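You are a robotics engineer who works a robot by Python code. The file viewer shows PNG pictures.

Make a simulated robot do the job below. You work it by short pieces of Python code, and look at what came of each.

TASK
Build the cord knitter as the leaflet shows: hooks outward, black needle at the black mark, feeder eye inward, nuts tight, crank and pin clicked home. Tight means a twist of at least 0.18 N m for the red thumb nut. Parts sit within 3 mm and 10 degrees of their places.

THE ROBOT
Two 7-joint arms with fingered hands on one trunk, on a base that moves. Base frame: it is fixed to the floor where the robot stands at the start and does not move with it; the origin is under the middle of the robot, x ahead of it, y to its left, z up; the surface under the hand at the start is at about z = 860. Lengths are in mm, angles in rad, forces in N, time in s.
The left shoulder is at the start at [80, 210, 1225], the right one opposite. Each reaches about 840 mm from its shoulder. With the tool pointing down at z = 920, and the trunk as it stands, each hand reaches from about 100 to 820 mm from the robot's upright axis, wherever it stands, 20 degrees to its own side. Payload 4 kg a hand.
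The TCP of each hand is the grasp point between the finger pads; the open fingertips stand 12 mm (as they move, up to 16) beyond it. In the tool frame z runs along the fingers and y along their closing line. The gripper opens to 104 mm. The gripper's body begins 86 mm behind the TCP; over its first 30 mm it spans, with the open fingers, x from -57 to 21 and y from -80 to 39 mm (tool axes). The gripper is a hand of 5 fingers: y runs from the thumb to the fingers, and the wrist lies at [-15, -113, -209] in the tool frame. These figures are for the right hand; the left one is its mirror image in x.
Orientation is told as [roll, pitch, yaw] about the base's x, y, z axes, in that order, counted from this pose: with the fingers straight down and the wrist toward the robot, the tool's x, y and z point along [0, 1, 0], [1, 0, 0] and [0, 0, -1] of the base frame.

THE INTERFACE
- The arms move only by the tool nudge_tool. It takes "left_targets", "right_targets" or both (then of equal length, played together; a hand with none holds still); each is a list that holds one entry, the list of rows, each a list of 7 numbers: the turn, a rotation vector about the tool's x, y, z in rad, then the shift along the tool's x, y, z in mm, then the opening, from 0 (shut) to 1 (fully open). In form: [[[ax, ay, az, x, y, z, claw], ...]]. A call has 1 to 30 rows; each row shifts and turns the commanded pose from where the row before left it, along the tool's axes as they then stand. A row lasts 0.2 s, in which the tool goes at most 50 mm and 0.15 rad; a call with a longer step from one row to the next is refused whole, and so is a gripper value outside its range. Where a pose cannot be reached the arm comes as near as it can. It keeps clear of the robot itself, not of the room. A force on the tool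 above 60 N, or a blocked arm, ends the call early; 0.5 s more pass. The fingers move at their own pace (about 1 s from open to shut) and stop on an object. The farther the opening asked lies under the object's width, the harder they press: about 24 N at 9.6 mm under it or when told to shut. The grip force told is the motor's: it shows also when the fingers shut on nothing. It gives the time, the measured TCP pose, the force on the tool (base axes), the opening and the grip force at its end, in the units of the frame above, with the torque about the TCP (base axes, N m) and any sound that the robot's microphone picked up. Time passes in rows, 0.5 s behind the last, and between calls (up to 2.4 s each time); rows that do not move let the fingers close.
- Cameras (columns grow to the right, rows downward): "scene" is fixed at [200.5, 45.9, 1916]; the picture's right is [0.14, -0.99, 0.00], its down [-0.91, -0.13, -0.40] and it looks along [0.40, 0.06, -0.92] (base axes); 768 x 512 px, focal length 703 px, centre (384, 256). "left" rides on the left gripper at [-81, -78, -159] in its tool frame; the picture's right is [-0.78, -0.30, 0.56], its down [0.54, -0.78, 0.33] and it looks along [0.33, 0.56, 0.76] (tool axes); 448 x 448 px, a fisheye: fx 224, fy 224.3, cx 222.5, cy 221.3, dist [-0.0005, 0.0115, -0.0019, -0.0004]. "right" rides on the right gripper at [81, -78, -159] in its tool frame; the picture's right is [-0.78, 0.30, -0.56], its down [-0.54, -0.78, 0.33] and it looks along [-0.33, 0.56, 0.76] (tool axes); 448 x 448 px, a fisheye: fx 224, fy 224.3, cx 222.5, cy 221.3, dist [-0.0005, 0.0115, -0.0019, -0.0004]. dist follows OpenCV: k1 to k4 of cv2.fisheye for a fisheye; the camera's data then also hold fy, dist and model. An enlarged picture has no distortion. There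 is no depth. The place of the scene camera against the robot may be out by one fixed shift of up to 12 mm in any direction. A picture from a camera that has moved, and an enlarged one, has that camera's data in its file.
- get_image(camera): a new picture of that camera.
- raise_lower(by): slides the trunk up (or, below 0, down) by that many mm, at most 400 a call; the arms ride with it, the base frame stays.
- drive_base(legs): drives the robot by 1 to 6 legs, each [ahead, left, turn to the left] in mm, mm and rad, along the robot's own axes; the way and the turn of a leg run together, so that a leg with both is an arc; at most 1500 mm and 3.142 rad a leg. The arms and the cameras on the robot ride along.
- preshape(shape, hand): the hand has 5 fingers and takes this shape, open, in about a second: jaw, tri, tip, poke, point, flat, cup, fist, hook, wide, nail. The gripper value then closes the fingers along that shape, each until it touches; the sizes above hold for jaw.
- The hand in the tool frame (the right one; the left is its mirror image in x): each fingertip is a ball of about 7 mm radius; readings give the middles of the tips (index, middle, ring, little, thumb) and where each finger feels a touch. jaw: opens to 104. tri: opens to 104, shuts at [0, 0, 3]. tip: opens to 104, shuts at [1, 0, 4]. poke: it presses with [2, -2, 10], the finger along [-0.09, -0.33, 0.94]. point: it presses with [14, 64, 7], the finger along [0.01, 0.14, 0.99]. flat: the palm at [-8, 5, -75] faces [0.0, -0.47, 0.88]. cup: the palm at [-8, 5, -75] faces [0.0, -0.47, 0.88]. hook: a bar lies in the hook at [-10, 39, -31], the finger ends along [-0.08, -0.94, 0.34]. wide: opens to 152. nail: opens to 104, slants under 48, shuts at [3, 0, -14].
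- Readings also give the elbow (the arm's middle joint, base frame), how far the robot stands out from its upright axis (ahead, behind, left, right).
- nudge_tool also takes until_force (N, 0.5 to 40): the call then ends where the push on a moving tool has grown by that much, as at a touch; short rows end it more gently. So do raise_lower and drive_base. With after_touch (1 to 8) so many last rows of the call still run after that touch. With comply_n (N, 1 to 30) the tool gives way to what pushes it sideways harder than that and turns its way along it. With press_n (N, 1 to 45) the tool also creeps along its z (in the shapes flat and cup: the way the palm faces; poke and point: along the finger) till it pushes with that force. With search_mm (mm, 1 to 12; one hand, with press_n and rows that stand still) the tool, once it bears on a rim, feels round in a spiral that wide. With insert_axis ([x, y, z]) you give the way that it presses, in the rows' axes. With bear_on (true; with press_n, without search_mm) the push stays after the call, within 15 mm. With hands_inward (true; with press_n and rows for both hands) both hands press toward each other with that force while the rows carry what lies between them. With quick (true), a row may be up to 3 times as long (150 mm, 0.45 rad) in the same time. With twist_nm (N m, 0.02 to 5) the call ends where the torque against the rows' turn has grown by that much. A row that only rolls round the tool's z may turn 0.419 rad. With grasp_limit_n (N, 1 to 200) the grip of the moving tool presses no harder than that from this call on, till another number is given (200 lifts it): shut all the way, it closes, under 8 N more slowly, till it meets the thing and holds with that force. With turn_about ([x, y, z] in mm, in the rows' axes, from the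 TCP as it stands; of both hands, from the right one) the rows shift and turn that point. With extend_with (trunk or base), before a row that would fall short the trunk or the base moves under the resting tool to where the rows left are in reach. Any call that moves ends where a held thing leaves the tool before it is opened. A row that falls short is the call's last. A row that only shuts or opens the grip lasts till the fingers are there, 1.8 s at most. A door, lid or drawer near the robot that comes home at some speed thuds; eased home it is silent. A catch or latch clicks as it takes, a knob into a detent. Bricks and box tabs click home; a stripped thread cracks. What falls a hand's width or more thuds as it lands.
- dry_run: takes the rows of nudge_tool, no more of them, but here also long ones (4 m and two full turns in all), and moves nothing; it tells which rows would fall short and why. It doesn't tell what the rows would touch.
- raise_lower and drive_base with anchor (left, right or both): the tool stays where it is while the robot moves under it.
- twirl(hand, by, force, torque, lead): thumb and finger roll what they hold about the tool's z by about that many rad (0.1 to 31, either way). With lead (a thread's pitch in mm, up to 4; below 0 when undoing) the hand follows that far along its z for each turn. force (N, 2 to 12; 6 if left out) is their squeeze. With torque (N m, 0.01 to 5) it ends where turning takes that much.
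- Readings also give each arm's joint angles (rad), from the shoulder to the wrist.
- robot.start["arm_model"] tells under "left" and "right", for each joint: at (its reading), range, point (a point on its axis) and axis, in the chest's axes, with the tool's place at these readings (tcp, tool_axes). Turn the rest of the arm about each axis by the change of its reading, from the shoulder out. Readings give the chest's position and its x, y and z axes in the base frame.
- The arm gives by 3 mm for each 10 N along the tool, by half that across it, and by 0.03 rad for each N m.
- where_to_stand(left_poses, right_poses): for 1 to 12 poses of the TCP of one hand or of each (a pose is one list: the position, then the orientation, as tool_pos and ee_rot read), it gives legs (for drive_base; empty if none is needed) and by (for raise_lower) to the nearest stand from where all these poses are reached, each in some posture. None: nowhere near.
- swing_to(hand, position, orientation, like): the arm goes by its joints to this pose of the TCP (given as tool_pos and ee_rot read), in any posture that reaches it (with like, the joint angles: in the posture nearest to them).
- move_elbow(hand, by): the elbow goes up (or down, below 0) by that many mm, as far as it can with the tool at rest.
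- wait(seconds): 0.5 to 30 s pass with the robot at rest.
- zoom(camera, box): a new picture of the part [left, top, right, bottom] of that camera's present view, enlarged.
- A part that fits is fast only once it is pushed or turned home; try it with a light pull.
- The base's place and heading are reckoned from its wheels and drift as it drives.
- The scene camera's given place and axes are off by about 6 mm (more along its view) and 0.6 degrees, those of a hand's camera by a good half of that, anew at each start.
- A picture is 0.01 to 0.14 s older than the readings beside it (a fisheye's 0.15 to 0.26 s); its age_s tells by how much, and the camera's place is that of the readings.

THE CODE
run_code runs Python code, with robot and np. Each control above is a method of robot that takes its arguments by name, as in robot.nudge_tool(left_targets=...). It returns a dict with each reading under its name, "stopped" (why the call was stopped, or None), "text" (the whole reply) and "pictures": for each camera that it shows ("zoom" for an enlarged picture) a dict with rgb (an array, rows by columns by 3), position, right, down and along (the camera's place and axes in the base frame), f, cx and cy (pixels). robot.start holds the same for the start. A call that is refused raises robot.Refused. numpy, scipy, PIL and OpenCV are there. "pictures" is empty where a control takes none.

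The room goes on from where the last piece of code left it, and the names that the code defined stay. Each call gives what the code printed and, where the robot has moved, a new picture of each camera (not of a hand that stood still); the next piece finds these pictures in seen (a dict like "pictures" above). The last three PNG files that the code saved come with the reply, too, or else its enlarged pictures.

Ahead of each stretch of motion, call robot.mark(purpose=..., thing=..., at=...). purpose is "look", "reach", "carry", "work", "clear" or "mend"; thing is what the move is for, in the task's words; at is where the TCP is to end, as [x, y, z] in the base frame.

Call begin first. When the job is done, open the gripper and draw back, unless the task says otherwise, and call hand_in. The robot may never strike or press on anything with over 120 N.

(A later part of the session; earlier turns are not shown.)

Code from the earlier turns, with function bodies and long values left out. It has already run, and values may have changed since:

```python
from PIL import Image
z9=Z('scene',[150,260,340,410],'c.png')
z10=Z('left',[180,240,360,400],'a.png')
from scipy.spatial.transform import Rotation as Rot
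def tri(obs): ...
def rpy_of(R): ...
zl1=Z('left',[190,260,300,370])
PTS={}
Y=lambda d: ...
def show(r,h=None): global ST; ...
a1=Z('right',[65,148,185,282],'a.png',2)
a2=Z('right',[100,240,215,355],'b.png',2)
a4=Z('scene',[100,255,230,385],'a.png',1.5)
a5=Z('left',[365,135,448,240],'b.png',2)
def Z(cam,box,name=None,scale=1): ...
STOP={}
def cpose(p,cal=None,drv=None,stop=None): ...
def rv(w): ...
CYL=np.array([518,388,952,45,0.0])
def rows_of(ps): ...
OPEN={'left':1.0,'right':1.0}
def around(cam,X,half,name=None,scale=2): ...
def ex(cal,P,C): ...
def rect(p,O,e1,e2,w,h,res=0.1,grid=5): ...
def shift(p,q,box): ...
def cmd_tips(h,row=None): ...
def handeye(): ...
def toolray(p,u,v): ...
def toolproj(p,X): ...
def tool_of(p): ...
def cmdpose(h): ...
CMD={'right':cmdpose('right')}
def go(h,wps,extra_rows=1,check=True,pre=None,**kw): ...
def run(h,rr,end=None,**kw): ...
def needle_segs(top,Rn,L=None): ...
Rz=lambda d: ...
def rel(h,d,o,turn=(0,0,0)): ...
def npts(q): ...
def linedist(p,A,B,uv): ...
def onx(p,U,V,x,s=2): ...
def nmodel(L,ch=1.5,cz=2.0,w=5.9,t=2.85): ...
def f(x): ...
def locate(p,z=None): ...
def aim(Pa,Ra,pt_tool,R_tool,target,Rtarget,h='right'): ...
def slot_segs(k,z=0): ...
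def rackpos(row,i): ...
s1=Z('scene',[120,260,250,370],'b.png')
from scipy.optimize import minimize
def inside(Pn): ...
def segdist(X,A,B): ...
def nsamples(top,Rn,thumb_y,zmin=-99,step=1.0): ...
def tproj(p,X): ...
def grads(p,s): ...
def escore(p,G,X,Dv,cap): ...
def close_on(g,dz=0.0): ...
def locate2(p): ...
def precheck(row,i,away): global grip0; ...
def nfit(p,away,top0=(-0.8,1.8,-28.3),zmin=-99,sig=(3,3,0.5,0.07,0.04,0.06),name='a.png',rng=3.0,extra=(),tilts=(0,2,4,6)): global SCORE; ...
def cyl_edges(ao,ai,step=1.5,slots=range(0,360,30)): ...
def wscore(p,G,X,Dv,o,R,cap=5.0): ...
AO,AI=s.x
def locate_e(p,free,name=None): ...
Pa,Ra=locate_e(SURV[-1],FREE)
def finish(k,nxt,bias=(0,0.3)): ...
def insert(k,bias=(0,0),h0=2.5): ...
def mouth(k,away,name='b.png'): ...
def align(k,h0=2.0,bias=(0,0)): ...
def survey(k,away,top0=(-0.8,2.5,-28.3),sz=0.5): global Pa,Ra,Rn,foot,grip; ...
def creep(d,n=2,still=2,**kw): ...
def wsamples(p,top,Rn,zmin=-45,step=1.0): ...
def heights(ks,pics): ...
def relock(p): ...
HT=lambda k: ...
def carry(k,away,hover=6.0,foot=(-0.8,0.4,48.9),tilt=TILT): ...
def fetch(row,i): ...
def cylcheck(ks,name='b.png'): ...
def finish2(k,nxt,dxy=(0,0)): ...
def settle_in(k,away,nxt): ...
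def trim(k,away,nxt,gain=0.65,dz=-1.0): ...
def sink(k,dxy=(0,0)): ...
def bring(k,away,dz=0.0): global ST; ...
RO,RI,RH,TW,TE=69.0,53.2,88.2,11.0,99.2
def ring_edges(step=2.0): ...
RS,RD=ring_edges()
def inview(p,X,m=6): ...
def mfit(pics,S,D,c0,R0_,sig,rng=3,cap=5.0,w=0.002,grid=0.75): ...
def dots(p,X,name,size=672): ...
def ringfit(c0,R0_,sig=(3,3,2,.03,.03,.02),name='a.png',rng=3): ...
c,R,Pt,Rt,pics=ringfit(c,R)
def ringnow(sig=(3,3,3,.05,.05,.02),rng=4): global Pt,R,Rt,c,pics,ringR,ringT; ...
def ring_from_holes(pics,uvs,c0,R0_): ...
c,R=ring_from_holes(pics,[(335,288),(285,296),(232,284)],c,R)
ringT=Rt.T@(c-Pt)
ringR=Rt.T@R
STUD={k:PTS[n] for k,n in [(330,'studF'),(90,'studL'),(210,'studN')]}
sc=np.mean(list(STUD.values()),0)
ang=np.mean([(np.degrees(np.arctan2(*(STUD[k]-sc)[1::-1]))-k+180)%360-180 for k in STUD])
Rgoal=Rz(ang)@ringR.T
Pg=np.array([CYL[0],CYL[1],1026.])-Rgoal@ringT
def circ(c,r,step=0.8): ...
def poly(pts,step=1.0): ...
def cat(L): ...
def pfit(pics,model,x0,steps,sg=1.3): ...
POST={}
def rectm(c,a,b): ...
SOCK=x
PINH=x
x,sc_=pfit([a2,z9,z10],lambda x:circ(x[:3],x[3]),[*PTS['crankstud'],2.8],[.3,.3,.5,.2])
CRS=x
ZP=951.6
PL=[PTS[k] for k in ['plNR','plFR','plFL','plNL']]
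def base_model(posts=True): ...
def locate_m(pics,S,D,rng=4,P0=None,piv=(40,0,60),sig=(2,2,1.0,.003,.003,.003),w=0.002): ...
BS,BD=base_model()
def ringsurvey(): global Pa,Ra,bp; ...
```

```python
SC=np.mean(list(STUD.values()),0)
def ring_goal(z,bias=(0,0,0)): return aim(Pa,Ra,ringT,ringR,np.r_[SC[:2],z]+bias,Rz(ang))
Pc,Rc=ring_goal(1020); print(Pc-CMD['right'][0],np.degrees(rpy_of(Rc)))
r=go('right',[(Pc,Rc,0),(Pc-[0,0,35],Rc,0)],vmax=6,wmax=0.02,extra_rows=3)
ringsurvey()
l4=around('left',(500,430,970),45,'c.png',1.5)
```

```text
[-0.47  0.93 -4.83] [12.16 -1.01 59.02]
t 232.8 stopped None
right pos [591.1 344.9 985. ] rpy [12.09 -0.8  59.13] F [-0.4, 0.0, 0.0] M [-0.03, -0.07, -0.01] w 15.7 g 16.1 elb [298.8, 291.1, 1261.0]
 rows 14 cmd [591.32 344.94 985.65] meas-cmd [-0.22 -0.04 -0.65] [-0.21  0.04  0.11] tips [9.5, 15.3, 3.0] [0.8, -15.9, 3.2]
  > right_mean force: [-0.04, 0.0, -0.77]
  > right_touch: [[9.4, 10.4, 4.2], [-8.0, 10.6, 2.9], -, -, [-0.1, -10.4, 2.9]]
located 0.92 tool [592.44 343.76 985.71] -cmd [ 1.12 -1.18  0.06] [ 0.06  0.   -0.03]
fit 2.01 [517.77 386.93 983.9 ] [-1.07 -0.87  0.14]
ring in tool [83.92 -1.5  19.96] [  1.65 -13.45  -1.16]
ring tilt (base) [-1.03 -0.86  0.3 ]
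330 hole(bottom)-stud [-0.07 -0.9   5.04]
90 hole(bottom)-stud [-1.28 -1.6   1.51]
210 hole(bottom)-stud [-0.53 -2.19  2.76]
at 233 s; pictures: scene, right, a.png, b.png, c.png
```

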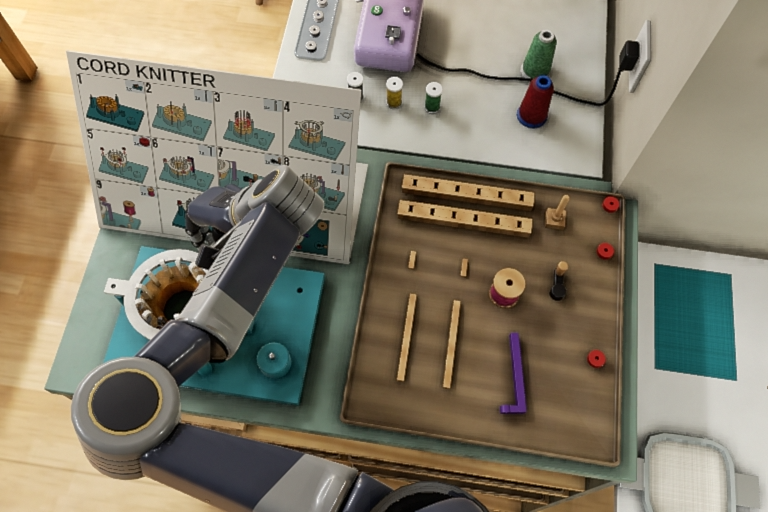

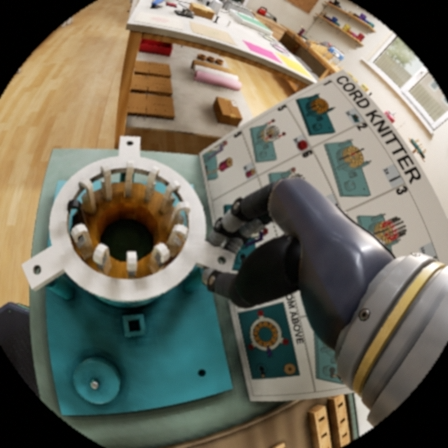

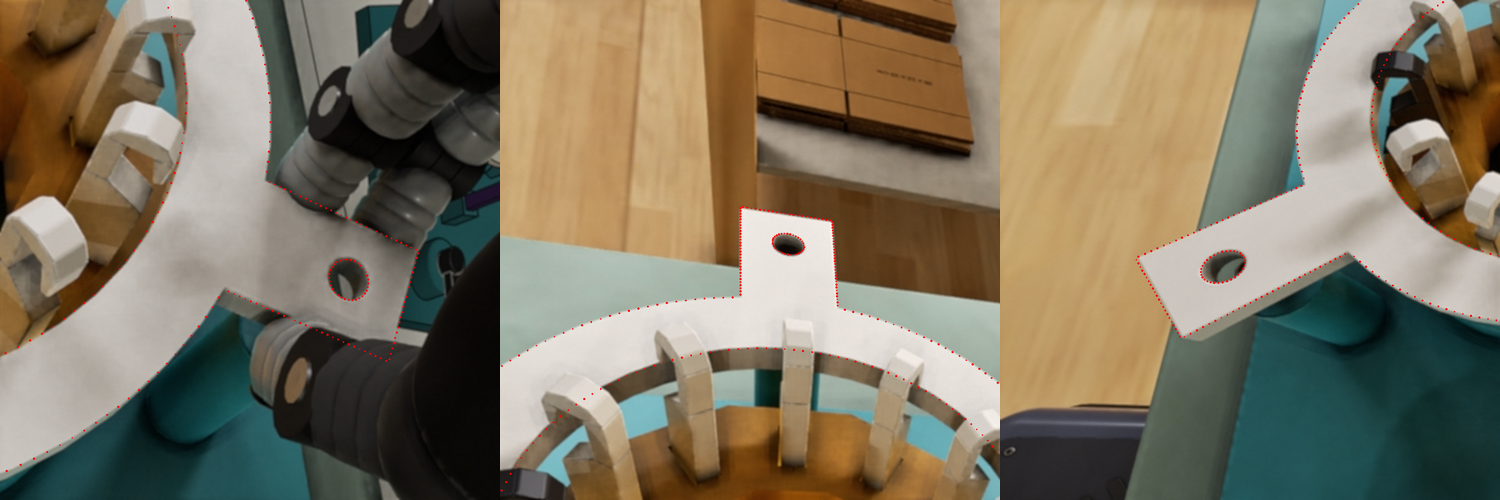

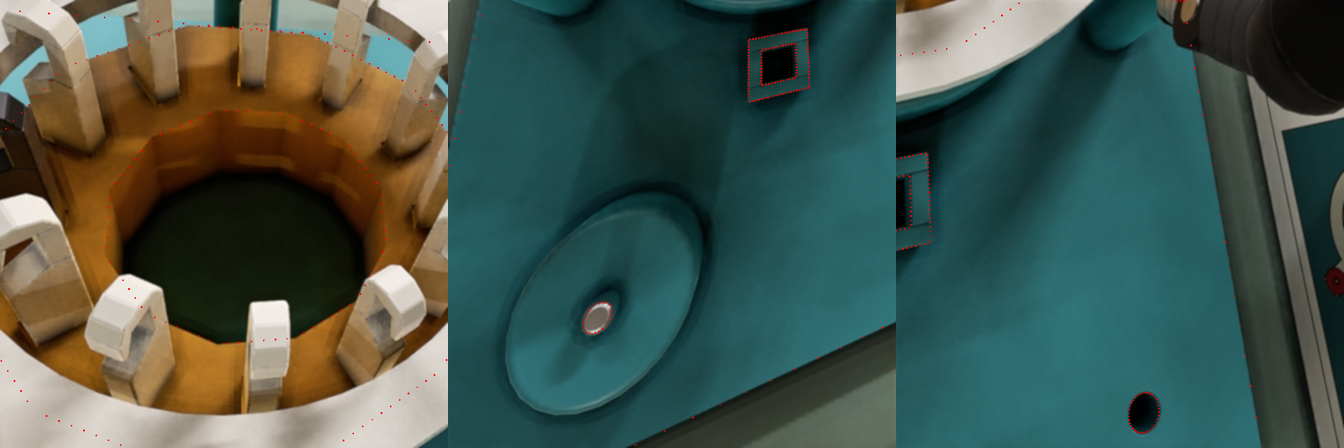

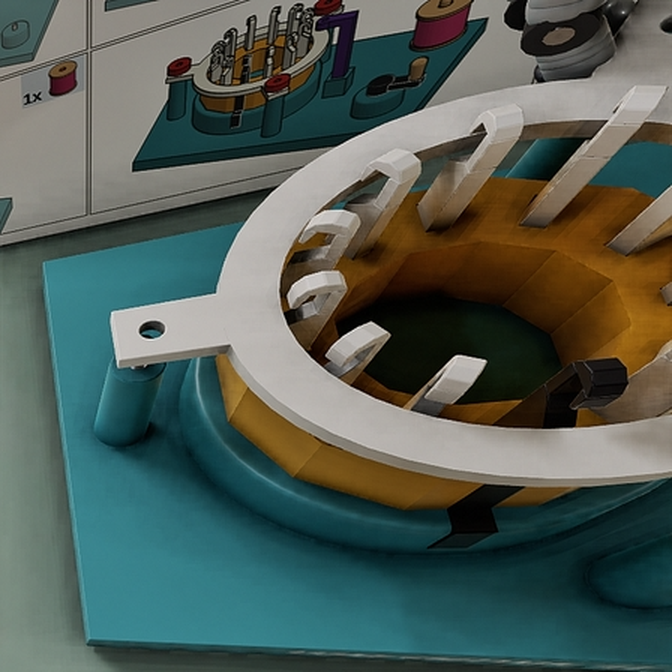

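```python
def relock2(p,S,D,rng=5):
    G=grads(p,1.3); o,R=cpose(p); m=inview(p,S,20); S=S[m];D=D[m]
    b=min((-wscore(p,G,S,D,o+R@[a,b,0],R),a,b) for a in np.arange(-rng,rng,.4) for b in np.arange(-rng,rng,.4))
    s=minimize(lambda x:-wscore(p,G,S,D,o+R@[x[0],x[1],0],R),b[1:],method='Nelder-Mead',options=dict(initial_simplex=np.array(b[1:])+np.array([[0,0],[.3,0],[0,.3]]))); p['position']=np.array(p['position'])+R@[s.x[0],s.x[1],0]; return s.x
PS,PD=poly(PL,1.5)
print(relock2(l4,np.vstack([PS,BS]),np.vstack([PD,BD])))
s4=Z('scene',[95,240,215,340])
c2,R2=mfit(pics+[l4,s4],RS,RD,c,R,(2,2,2,.03,.03,.02),rng=1.5)
for k in STUD: print(k,'hole(bottom)-stud',c2+R2@(Rz(k)@[RH,0,0]+[0,0,-8])-STUD[k])
Image.fromarray(np.hstack([dots(l4,np.vstack([c+RS@R.T,PS]),None,700),dots(s4,np.vstack([c+RS@R.T,PS]),None,700)])).save('a.png')
```

```text
[ 2.96 -0.58]
fit 1.87 [517.85 386.81 984.15] [-0.08  0.21  0.06]
330 hole(bottom)-stud [ 0.04 -0.95  5.07]
90 hole(bottom)-stud [-1.33 -1.74  1.63]
210 hole(bottom)-stud [-0.43 -2.41  3.35]
at 233 s; pictures: a.png
```

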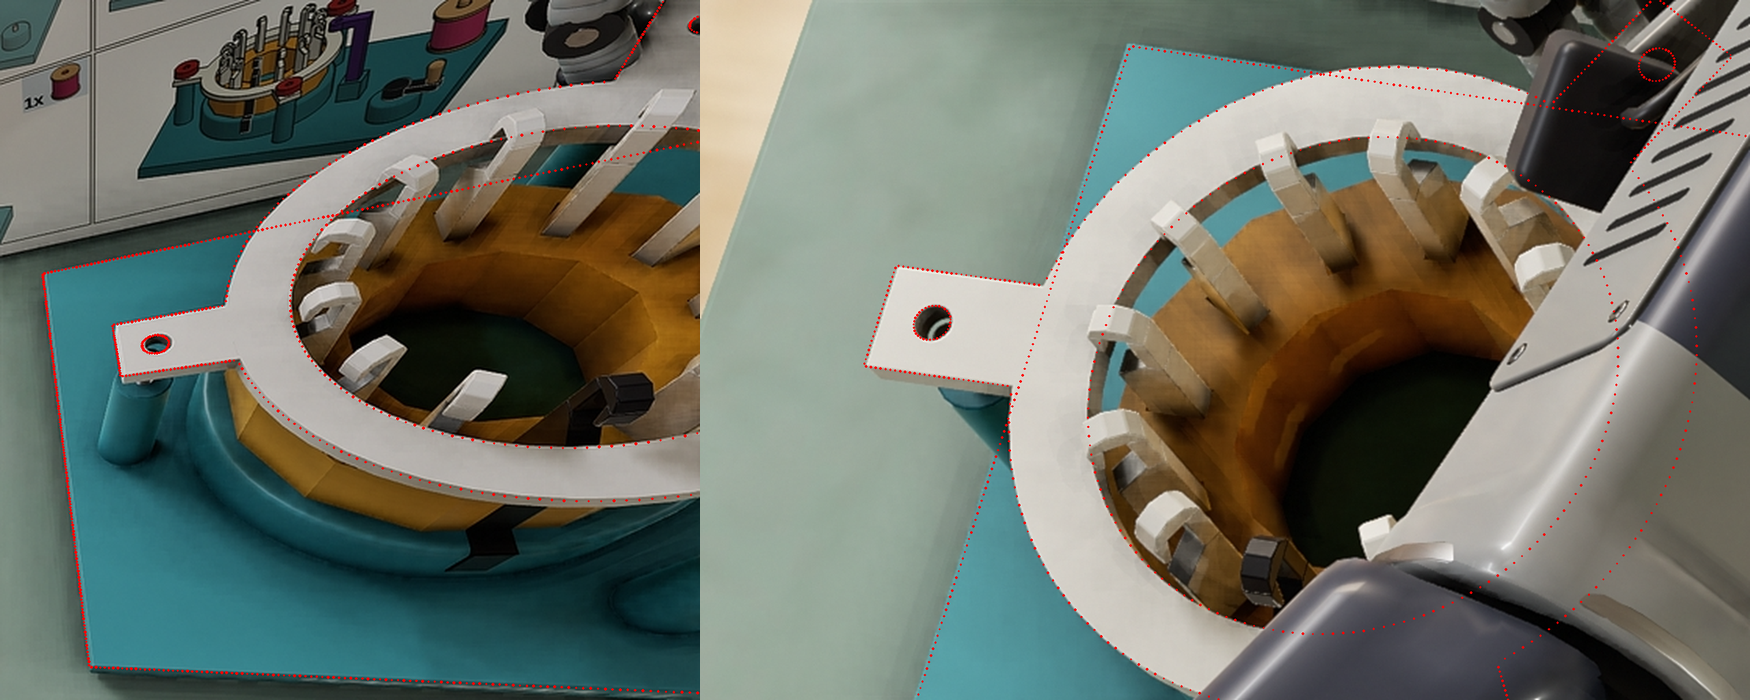

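```python
ringT=Ra.T@(c2-Pa); ringR=Ra.T@R2
Pc,Rc=ring_goal(983.2); print(Pc-CMD['right'][0],np.degrees(rpy_of(Rc)))
r=go('right',[(Pc,Rc,0)],vmax=2,wmax=0.012,ease=False,n=2,extra_rows=3,check=False)
ringsurvey()
```

```text
[ 0.29  0.87 -2.64] [13.3  -1.62 58.48]
t 234.1 stopped None
right pos [592.3 346.1 983.2] rpy [13.35 -1.66 58.56] F [0.2, 0.4, -1.4] M [-0.01, -0.09, 0.01] w 15.8 g 16.2 elb [301.9, 290.7, 1258.9]
 rows 6 cmd [591.6  345.81 983.02] meas-cmd [0.7  0.29 0.18] [0.06 0.03 0.08] tips [9.4, 15.8, 3.7] [0.8, -16.3, 3.2]
  > right_mean force: [-0.13, -0.04, -0.88]
  > right_touch: [[8.6, 11.0, 3.8], [-7.7, 10.6, 2.7], -, -, [1.0, -11.0, 2.6]]
located 0.89 tool [592.05 345.87 982.62] -cmd [ 0.45  0.05 -0.39] [ 0.14 -0.   -0.06]
fit 1.94 [517.7  389.71 982.52] [ 0.09 -0.27 -0.04]
ring in tool [83.95 -1.58 20.01] [  1.61 -13.49  -1.19]
ring tilt (base) [ 0.17 -0.27 -0.21]
330 hole(bottom)-stud [-0.6   1.34  1.95]
90 hole(bottom)-stud [-0.65  1.36  1.99]
210 hole(bottom)-stud [-1.08  1.45  1.22]
at 234 s; pictures: scene, a.png, b.png
```

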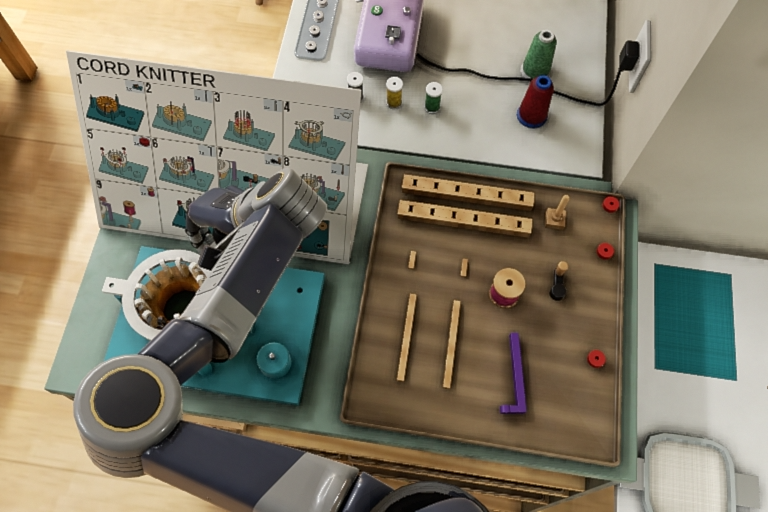

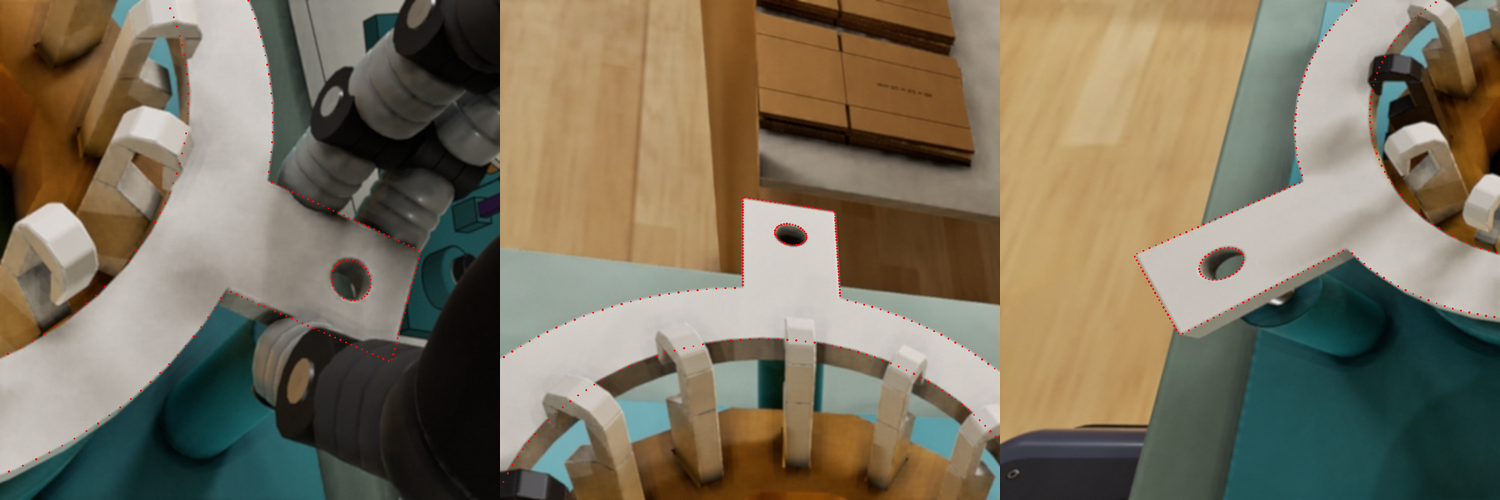

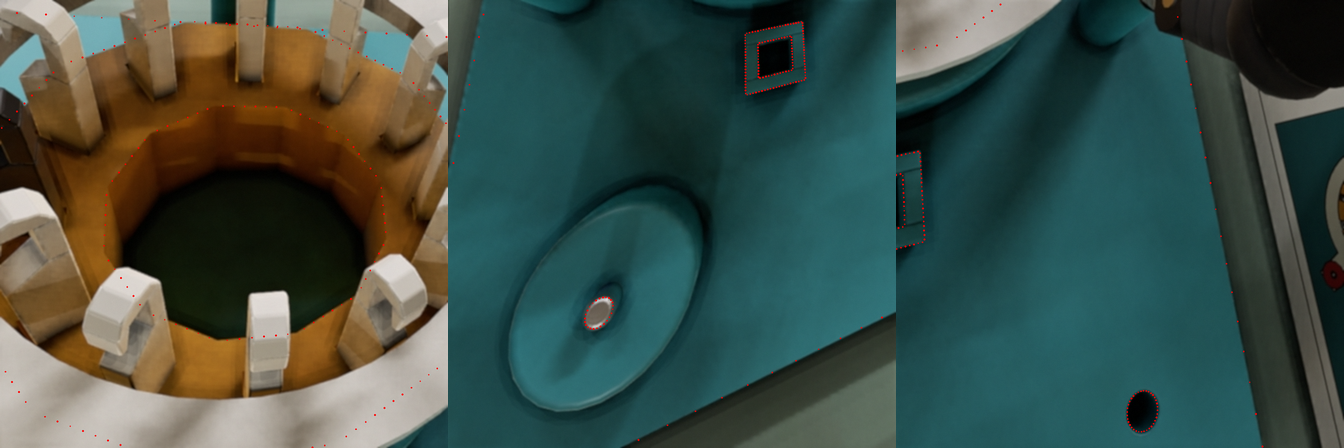

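```python
rr=[rel('right',(0.3,-0.65,0),0),rel('right',(0,0,-0.5),0)]+[rel('right',(0,0,-1.2),0)]*3+[rel('right',(0,0,-2.5),0)]*3+[rel('right',(0,0,0),0)]
r=run('right',rr,until_force=3.0)
ringsurvey()
```

```text
t 236.1 stopped None
right pos [593.3 345.  971.3] rpy [13.35 -1.66 58.56] F [0.6, -0.7, -0.5] M [-0.02, -0.03, -0.03] w 16.7 g 15.9 elb [302.8, 291.4, 1255.3]
 rows 9 cmd [592.25 345.15 971.4 ] meas-cmd [ 1.05 -0.15 -0.1 ] [0.1  0.04 0.14] tips [7.6, 15.7, 4.2] [0.8, -16.3, 3.2]
  > right_touch: [[8.0, 11.3, 3.8], [-9.5, 11.1, 2.9], -, -, [0.4, -10.2, 3.2]]
located 0.89 tool [592.52 344.93 971.35] -cmd [ 0.27 -0.22 -0.05] [ 0.23 -0.02 -0.02]
fit 0.73 [520.96 391.85 973.06] [ 0.66  0.6  -0.58]
ring in tool [83.6   2.51 18.18] [  1.28 -12.65  -0.63]
ring tilt (base) [ 0.88  0.29 -0.83]
330 hole(bottom)-stud [ 2.1   2.77 -8.8 ]
90 hole(bottom)-stud [ 3.49  3.58 -6.38]
210 hole(bottom)-stud [ 1.64  4.51 -8.02]
at 236 s; pictures: scene, right, a.png, b.png
```

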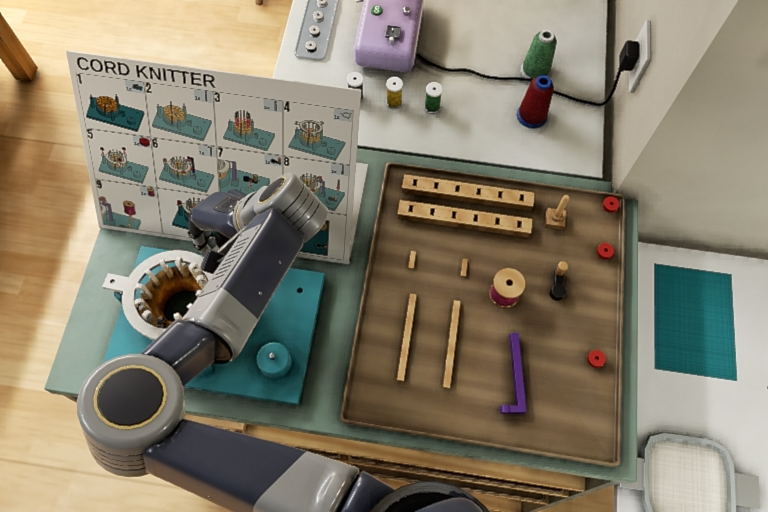

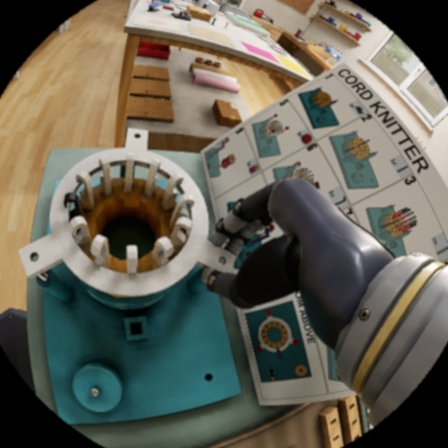

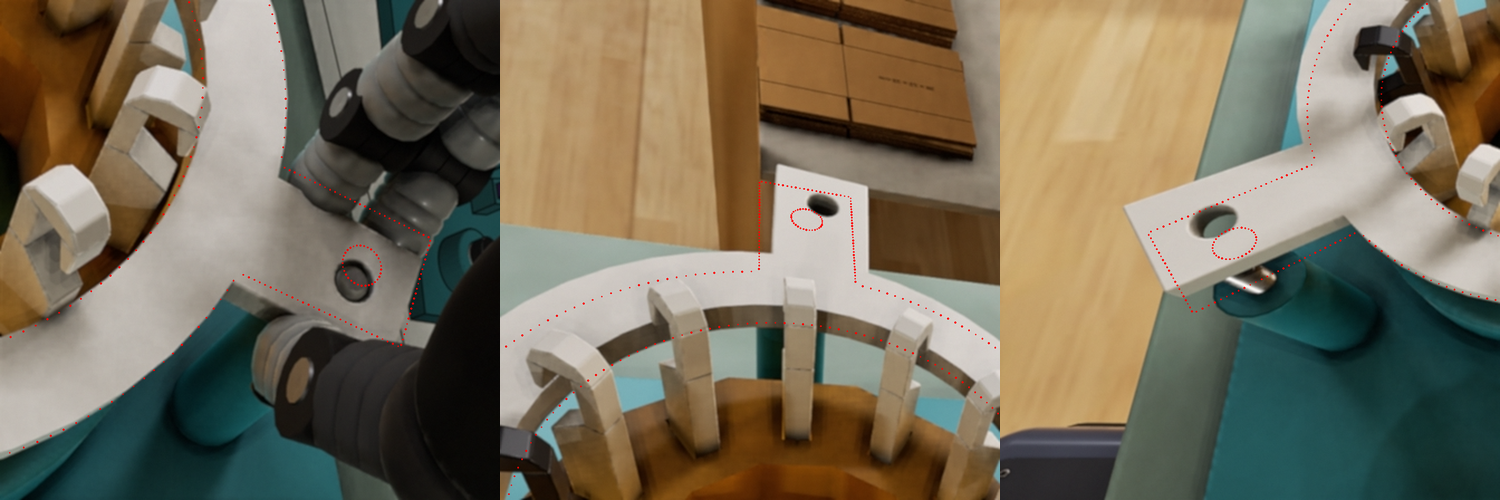

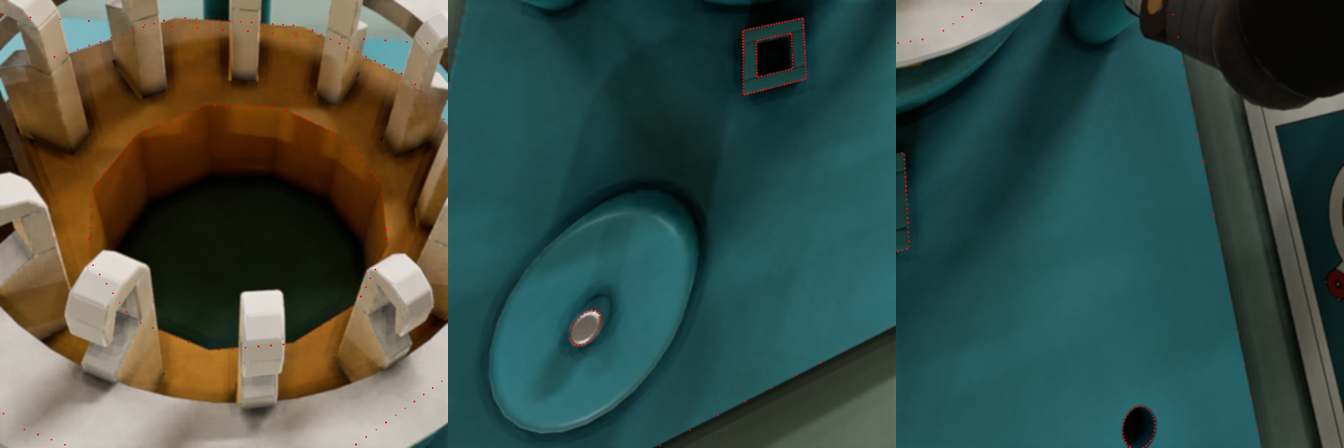

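```python
c,R=ring_from_holes(pics,[(353,281),(323,205),(214,222)],c,R)
def ringall():
    global c,R,ringT,ringR,l4,s4
    l4=around('left',(500,430,970),45); relock2(l4,np.vstack([PS,BS]),np.vstack([PD,BD])); s4=Z('scene',[95,240,215,340])
    pp=[around('right',c+R@Rz(k)@[70,0,0],48) for k in (330,90,210)]
    c,R=mfit(pp+[l4,s4],RS,RD,c,R,(2,2,2,.03,.03,.02),rng=1.5); ringT=Ra.T@(c-Pa); ringR=Ra.T@R
    print('tilt',np.degrees(Rot.from_matrix(R).as_rotvec()))
    for k in STUD: print(k,'hole(bottom)-stud',c+R@(Rz(k)@[RH,0,0]+[0,0,-8])-STUD[k])
    Image.fromarray(np.hstack([dots(l4,c+RS@R.T,None,600),dots(s4,c+RS@R.T,None,600)])).save('b.png')
    Image.fromarray(np.hstack([dots(p,c+RS@R.T,None,500) for p in pp])).save('a.png')
ringall()
```

```text
fit 1.70 [521.02 391.52 977.84] [-0.09  6.45  2.08]
tilt [ 1.51  3.72 -2.8 ]
330 hole(bottom)-stud [-0.11  0.03 -9.03]
90 hole(bottom)-stud [ 6.18  3.23 -0.75]
210 hole(bottom)-stud [-0.09  6.9   0.97]
at 236 s; pictures: b.png, a.png
```

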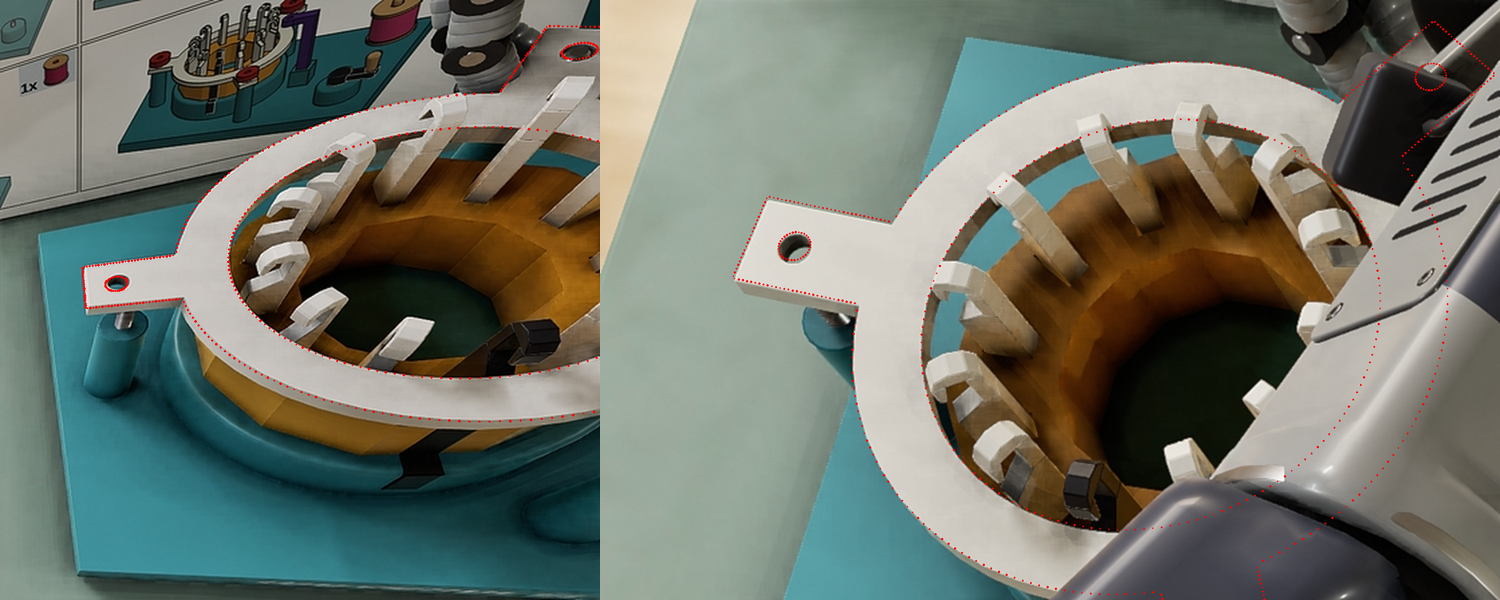

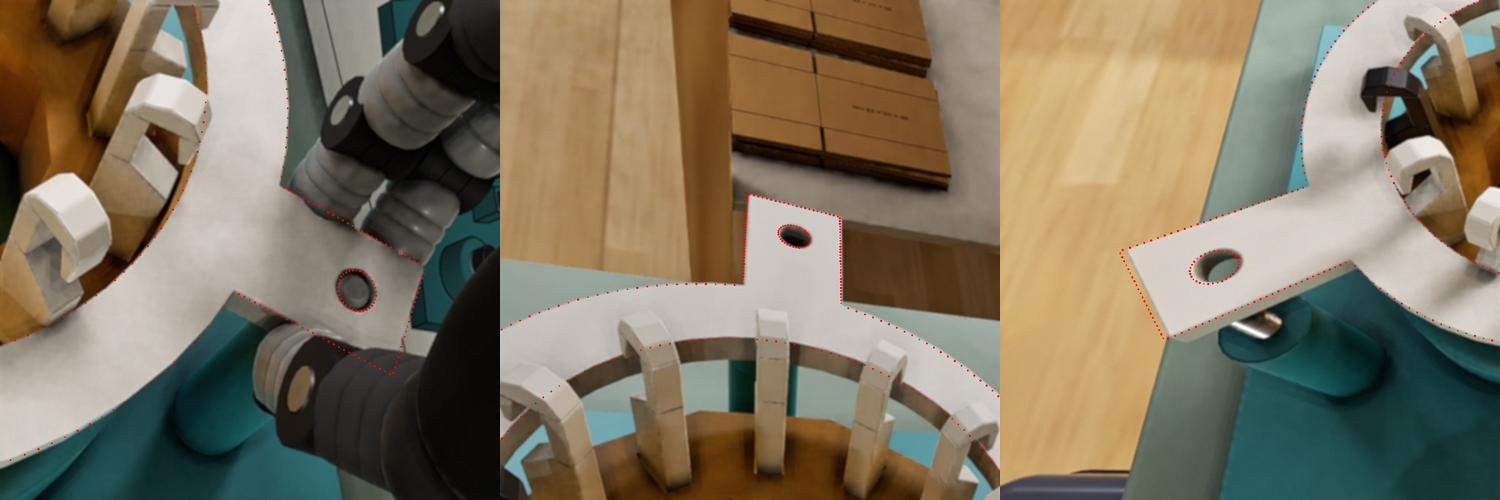

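```python
robot.mark(purpose='mend',thing='ring',at=[592,345,971])
C0,Rc=CMD['right']; pv=np.r_[STUD[330][:2],C0[2]]+(C0-Pa)*[1,1,0]
Q=Rz(2.6); r=go('right',[(pv+Q@(C0-pv),Q@Rc,0)],vmax=2,wmax=0.008,ease=False,extra_rows=3,check=False)
bp=[around('right',X,48) for X in [CYL[:3],(500,270,900),(585,290,915)]]; Pa,Ra=locate_m(bp,BS,BD)
c,R=Pa+Ra@ringT,Ra@ringR; ringall()
```

```text
t 238.1 stopped None
right pos [593.7 344.6 971.8] rpy [13.18 -1.26 60.91] F [0.1, 0.1, -0.7] M [0.0, -0.02, -0.04] w 16.8 g 15.5 elb [309.4, 290.5, 1252.2]
 rows 9 cmd [592.21 345.06 971.4 ] meas-cmd [ 1.49 -0.46  0.4 ] [-0.33  0.09 -0.11] tips [7.6, 15.7, 4.2] [-0.3, -16.0, 2.8]
  > right_mean force: [-0.42, 0.16, -0.7]
  > right_touch: [[8.0, 10.8, 4.5], [-8.3, 11.8, 2.9], -, -, [0.2, -10.9, 2.6]]
located 1.22 tool [592.9  344.65 971.58] -cmd [ 0.69 -0.41  0.18] [-0.08 -0.06 -0.18]
fit 1.62 [519.13 388.05 967.62] [-2.62 -6.    0.36]
tilt [-1.49 -2.31 -0.04]
330 hole(bottom)-stud [ 1.16 -0.27 -8.95]
90 hole(bottom)-stud [  0.85  -0.56 -15.46]
210 hole(bottom)-stud [  0.8  -0.7 -15.1]
at 238 s; pictures: scene, b.png, a.png
```

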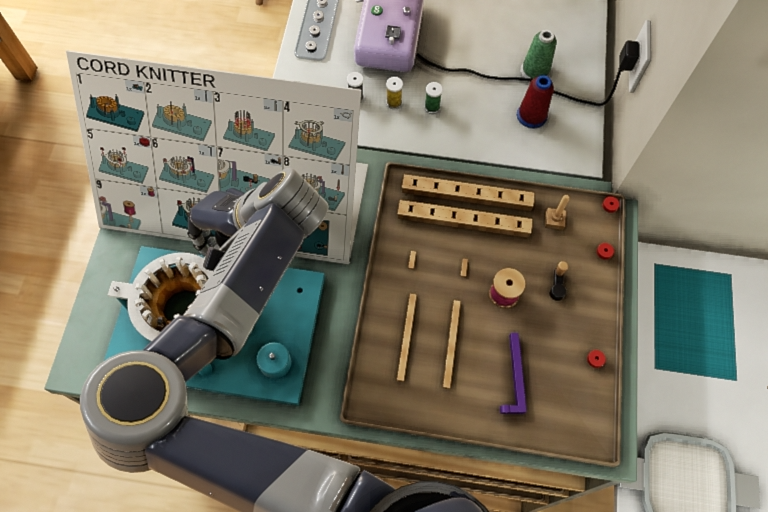

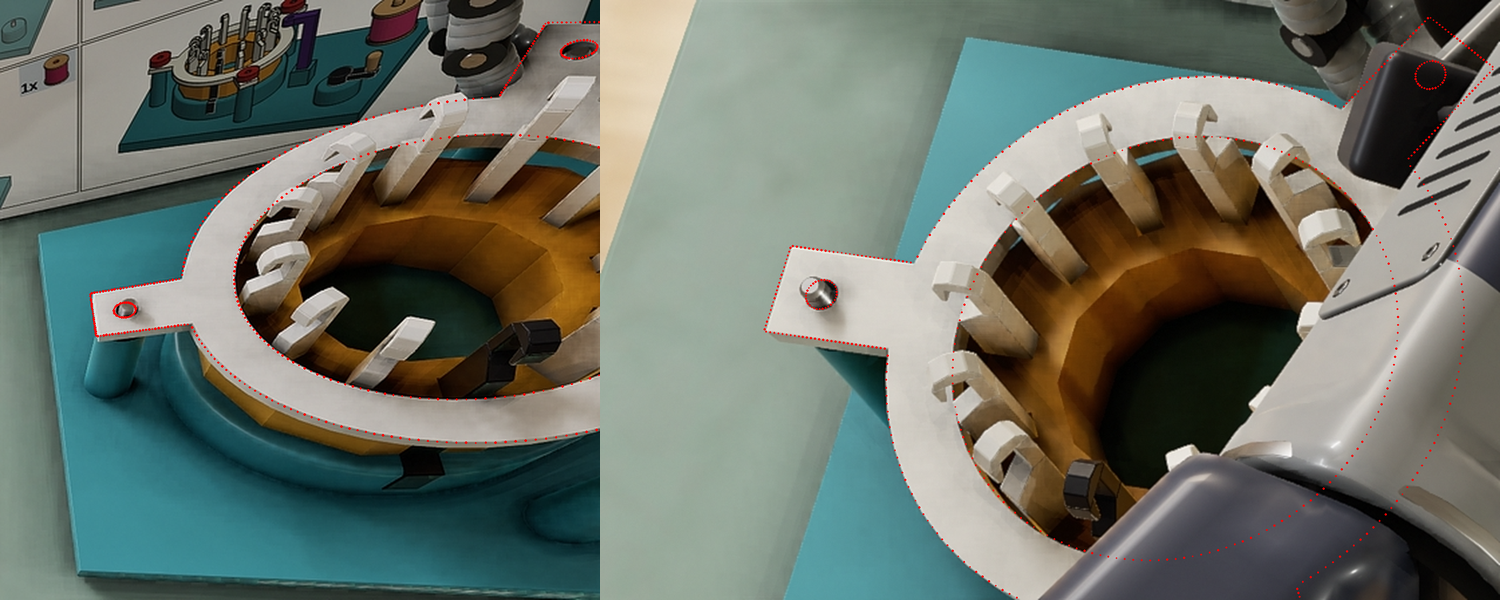

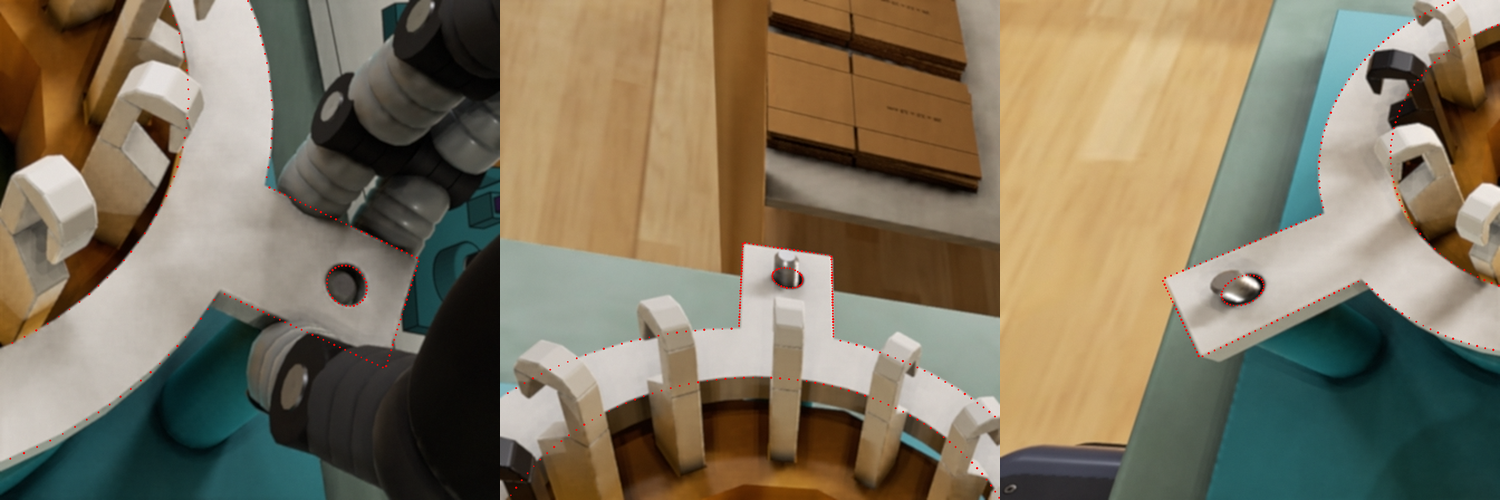

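```python
robot.mark(purpose='carry',thing='ring',at=[592,345,959])
rr=[rel('right',(-0.2,0.1,-2.5),0)]*3+[rel('right',(0,0,-1.6),0)]*3+[rel('right',(0,0,0),0)]
r=run('right',rr,until_force=3.5)
bp=[around('right',X,48) for X in [CYL[:3],(500,270,900),(585,290,915)]]; Pa,Ra=locate_m(bp,BS,BD)
c,R=np.r_[SC[:2],960],Rz(ang); ringall()
# look ahead: nuts, from the scene camera
zn=Z('scene',[575,185,640,275]); zn3=Z('scene',[565,335,630,380])
Image.fromarray(np.hstack([rect(p,PTS[k],(0,-1,0),(1,0,0),50,50,res=0.1,grid=5) for p,k in [(zn,'nut1'),(zn,'nut2'),(zn3,'nut3')]])).save('c.png')
```

```text
t 239.7 stopped None
right pos [592.5 345.3 958.4] rpy [13.18 -1.26 60.91] F [-1.9, 0.8, -1.3] M [-0.04, -0.03, -0.04] w 16.8 g 16.1 elb [309.5, 288.4, 1248.0]
 rows 7 cmd [592.  345.5 958.7] meas-cmd [ 0.5 -0.2 -0.3] [-0.37  0.1  -0.11] tips [7.6, 15.7, 4.2] [-0.3, -16.0, 2.8]
  > right_touch: [[8.1, 10.8, 3.3], [-9.2, 10.9, 2.8], -, -, [-0.1, -10.7, 3.3]]
located 1.20 tool [592.78 345.58 958.8 ] -cmd [0.78 0.08 0.1 ] [-0.23  0.09 -0.12]
fit 1.62 [518.56 388.07 959.7 ] [0.01 0.19 0.58]
tilt [0.01 0.19 0.44]
330 hole(bottom)-stud [  0.7    0.55 -21.37]
90 hole(bottom)-stud [ -0.86  -0.3  -21.08]
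210 hole(bottom)-stud [  0.22  -1.09 -20.86]
at 240 s; pictures: scene, right, b.png, a.png, c.png
```

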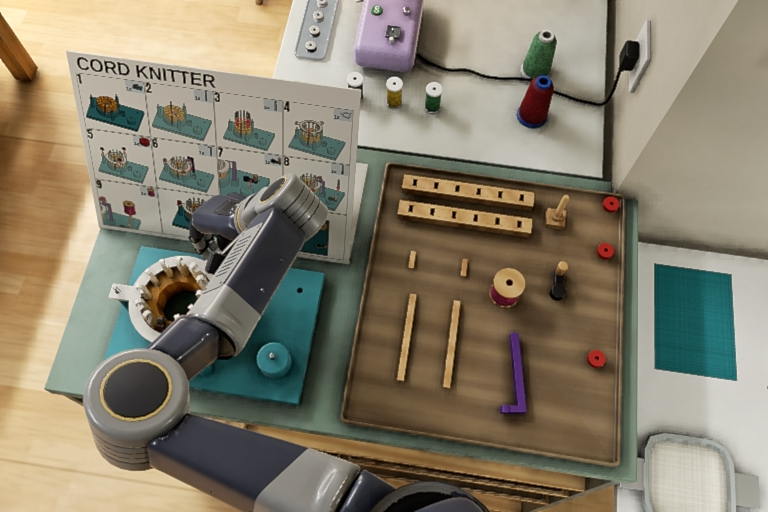

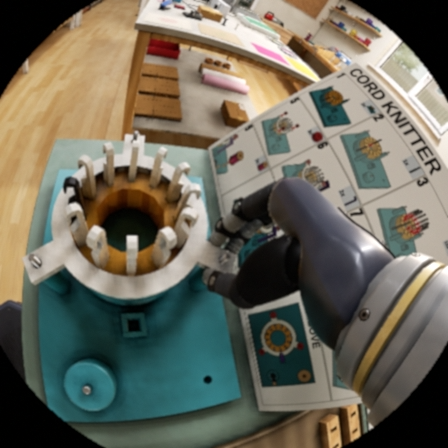

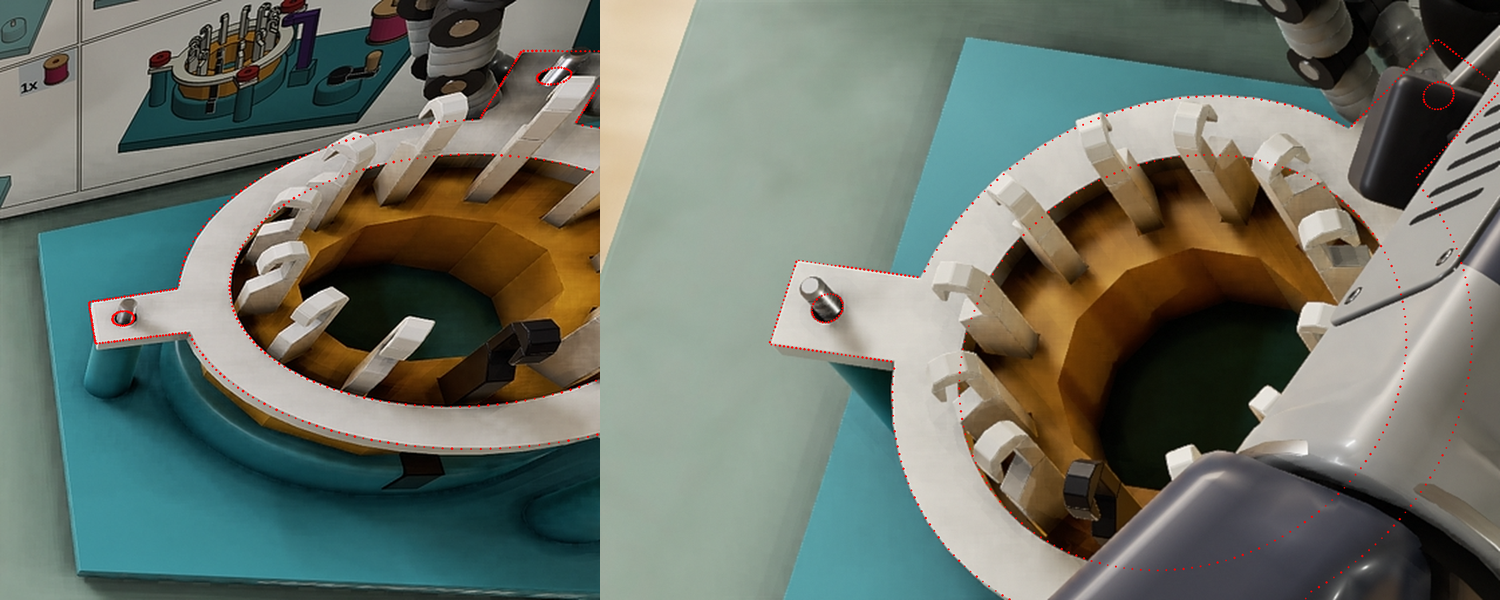

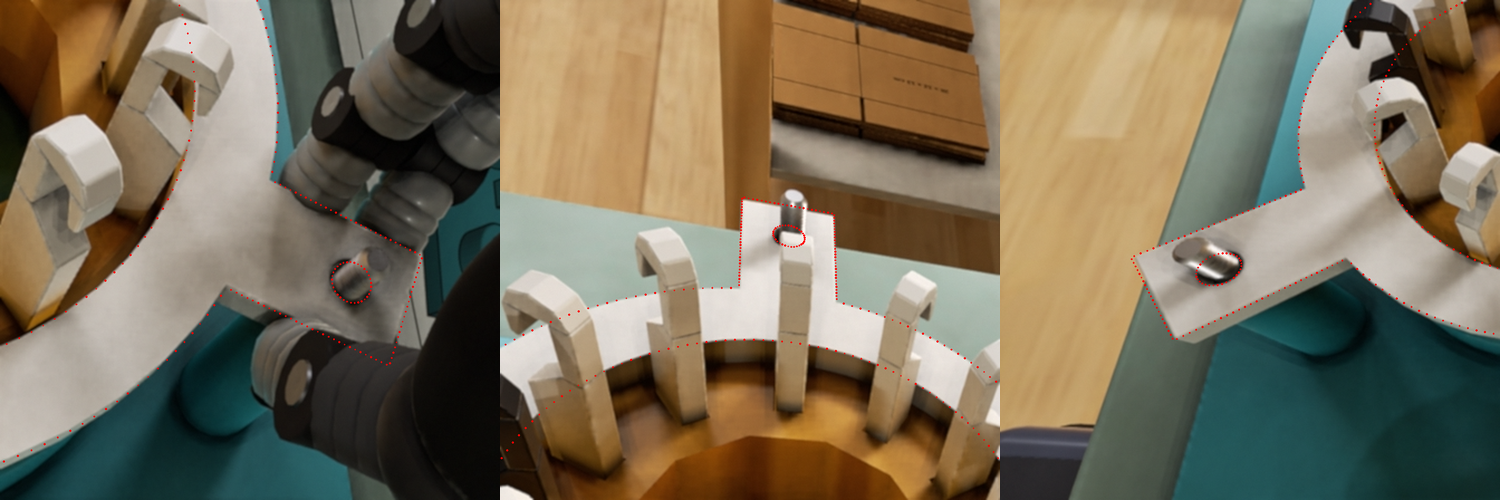

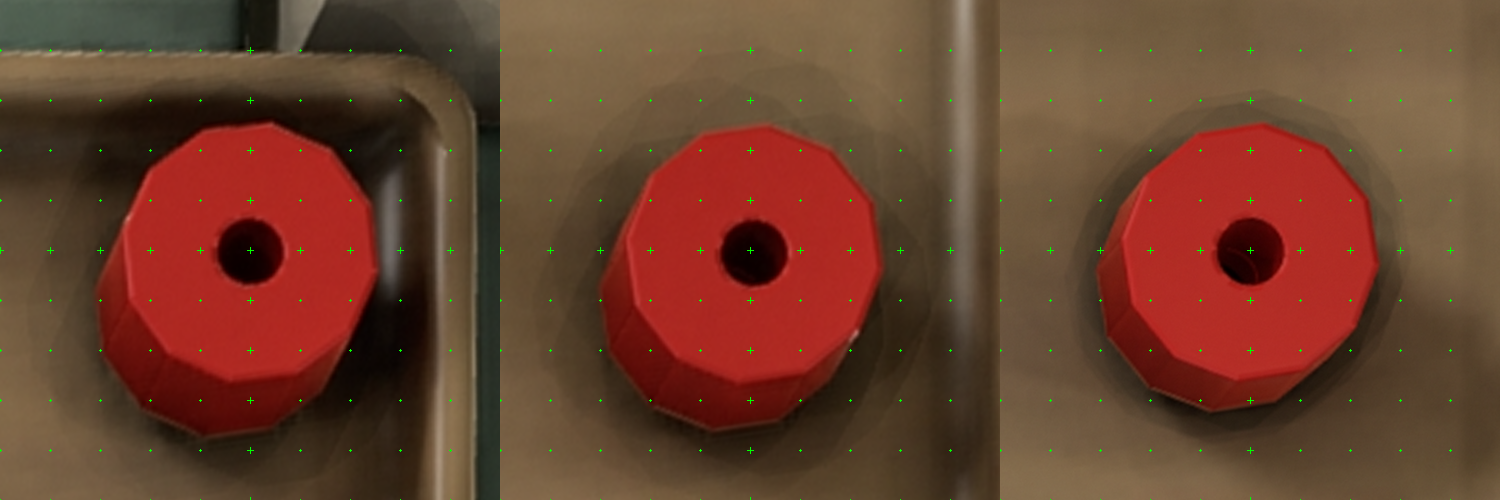

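```python
C0,Rc=CMD['right']; N3=PTS['nut3']
robot.mark(purpose='reach',thing='red thumb nut',at=[550,-236,935])
r=go('right',[(C0+[1,-1,22],Rc,.36),(C0+[2,-12,55],Y(58),.42),((590,200,1025),Y(48),.6),((565,-90,1000),Y(30),.9),(np.r_[N3[:2],935],Y(20),1.0)],pre=[.36,.36],extra_rows=0)
r=robot.preshape(shape='tip',hand='right'); OPEN['right']=1.0; show(r,'right'); print(r['right_fingertips'])
n1=around('right',N3,38,'a.png'); n2=around('right',PTS['nut1'],38,'b.png'); s5=Z('scene',[100,240,260,385],'c.png')
```

```text
t 245.6 stopped None
right pos [ 550.7 -236.1  935. ] rpy [ 0.06  0.   19.77] F [-0.1, -0.2, 1.0] M [-0.01, -0.04, -0.02] w 103.5 g 0.1 elb [520.9, -6.4, 1209.9]
 rows 20 cmd [ 550.36 -235.72  935.  ] meas-cmd [ 0.34 -0.38  0.  ] [ 0.05  0.02 -0.23] tips [9.0, 58.0, 2.8] [1.7, -60.5, 2.5]
t 246.5 stopped None
right pos [ 550.7 -236.2  935.1] rpy [ 0.17  0.   19.77] F [0.7, 0.4, -0.1] M [0.03, 0.03, -0.01] w 96.3 g 0.0 elb [521.2, -7.4, 1211.4]
[[-0.3, 57.9, 1.9], [-8.7, -3.0, -45.1], [-25.0, -7.0, -54.7], [-35.2, -8.5, -61.6], [1.7, -60.5, 2.5]]
at 248 s; pictures: scene, right, a.png, b.png, c.png
```

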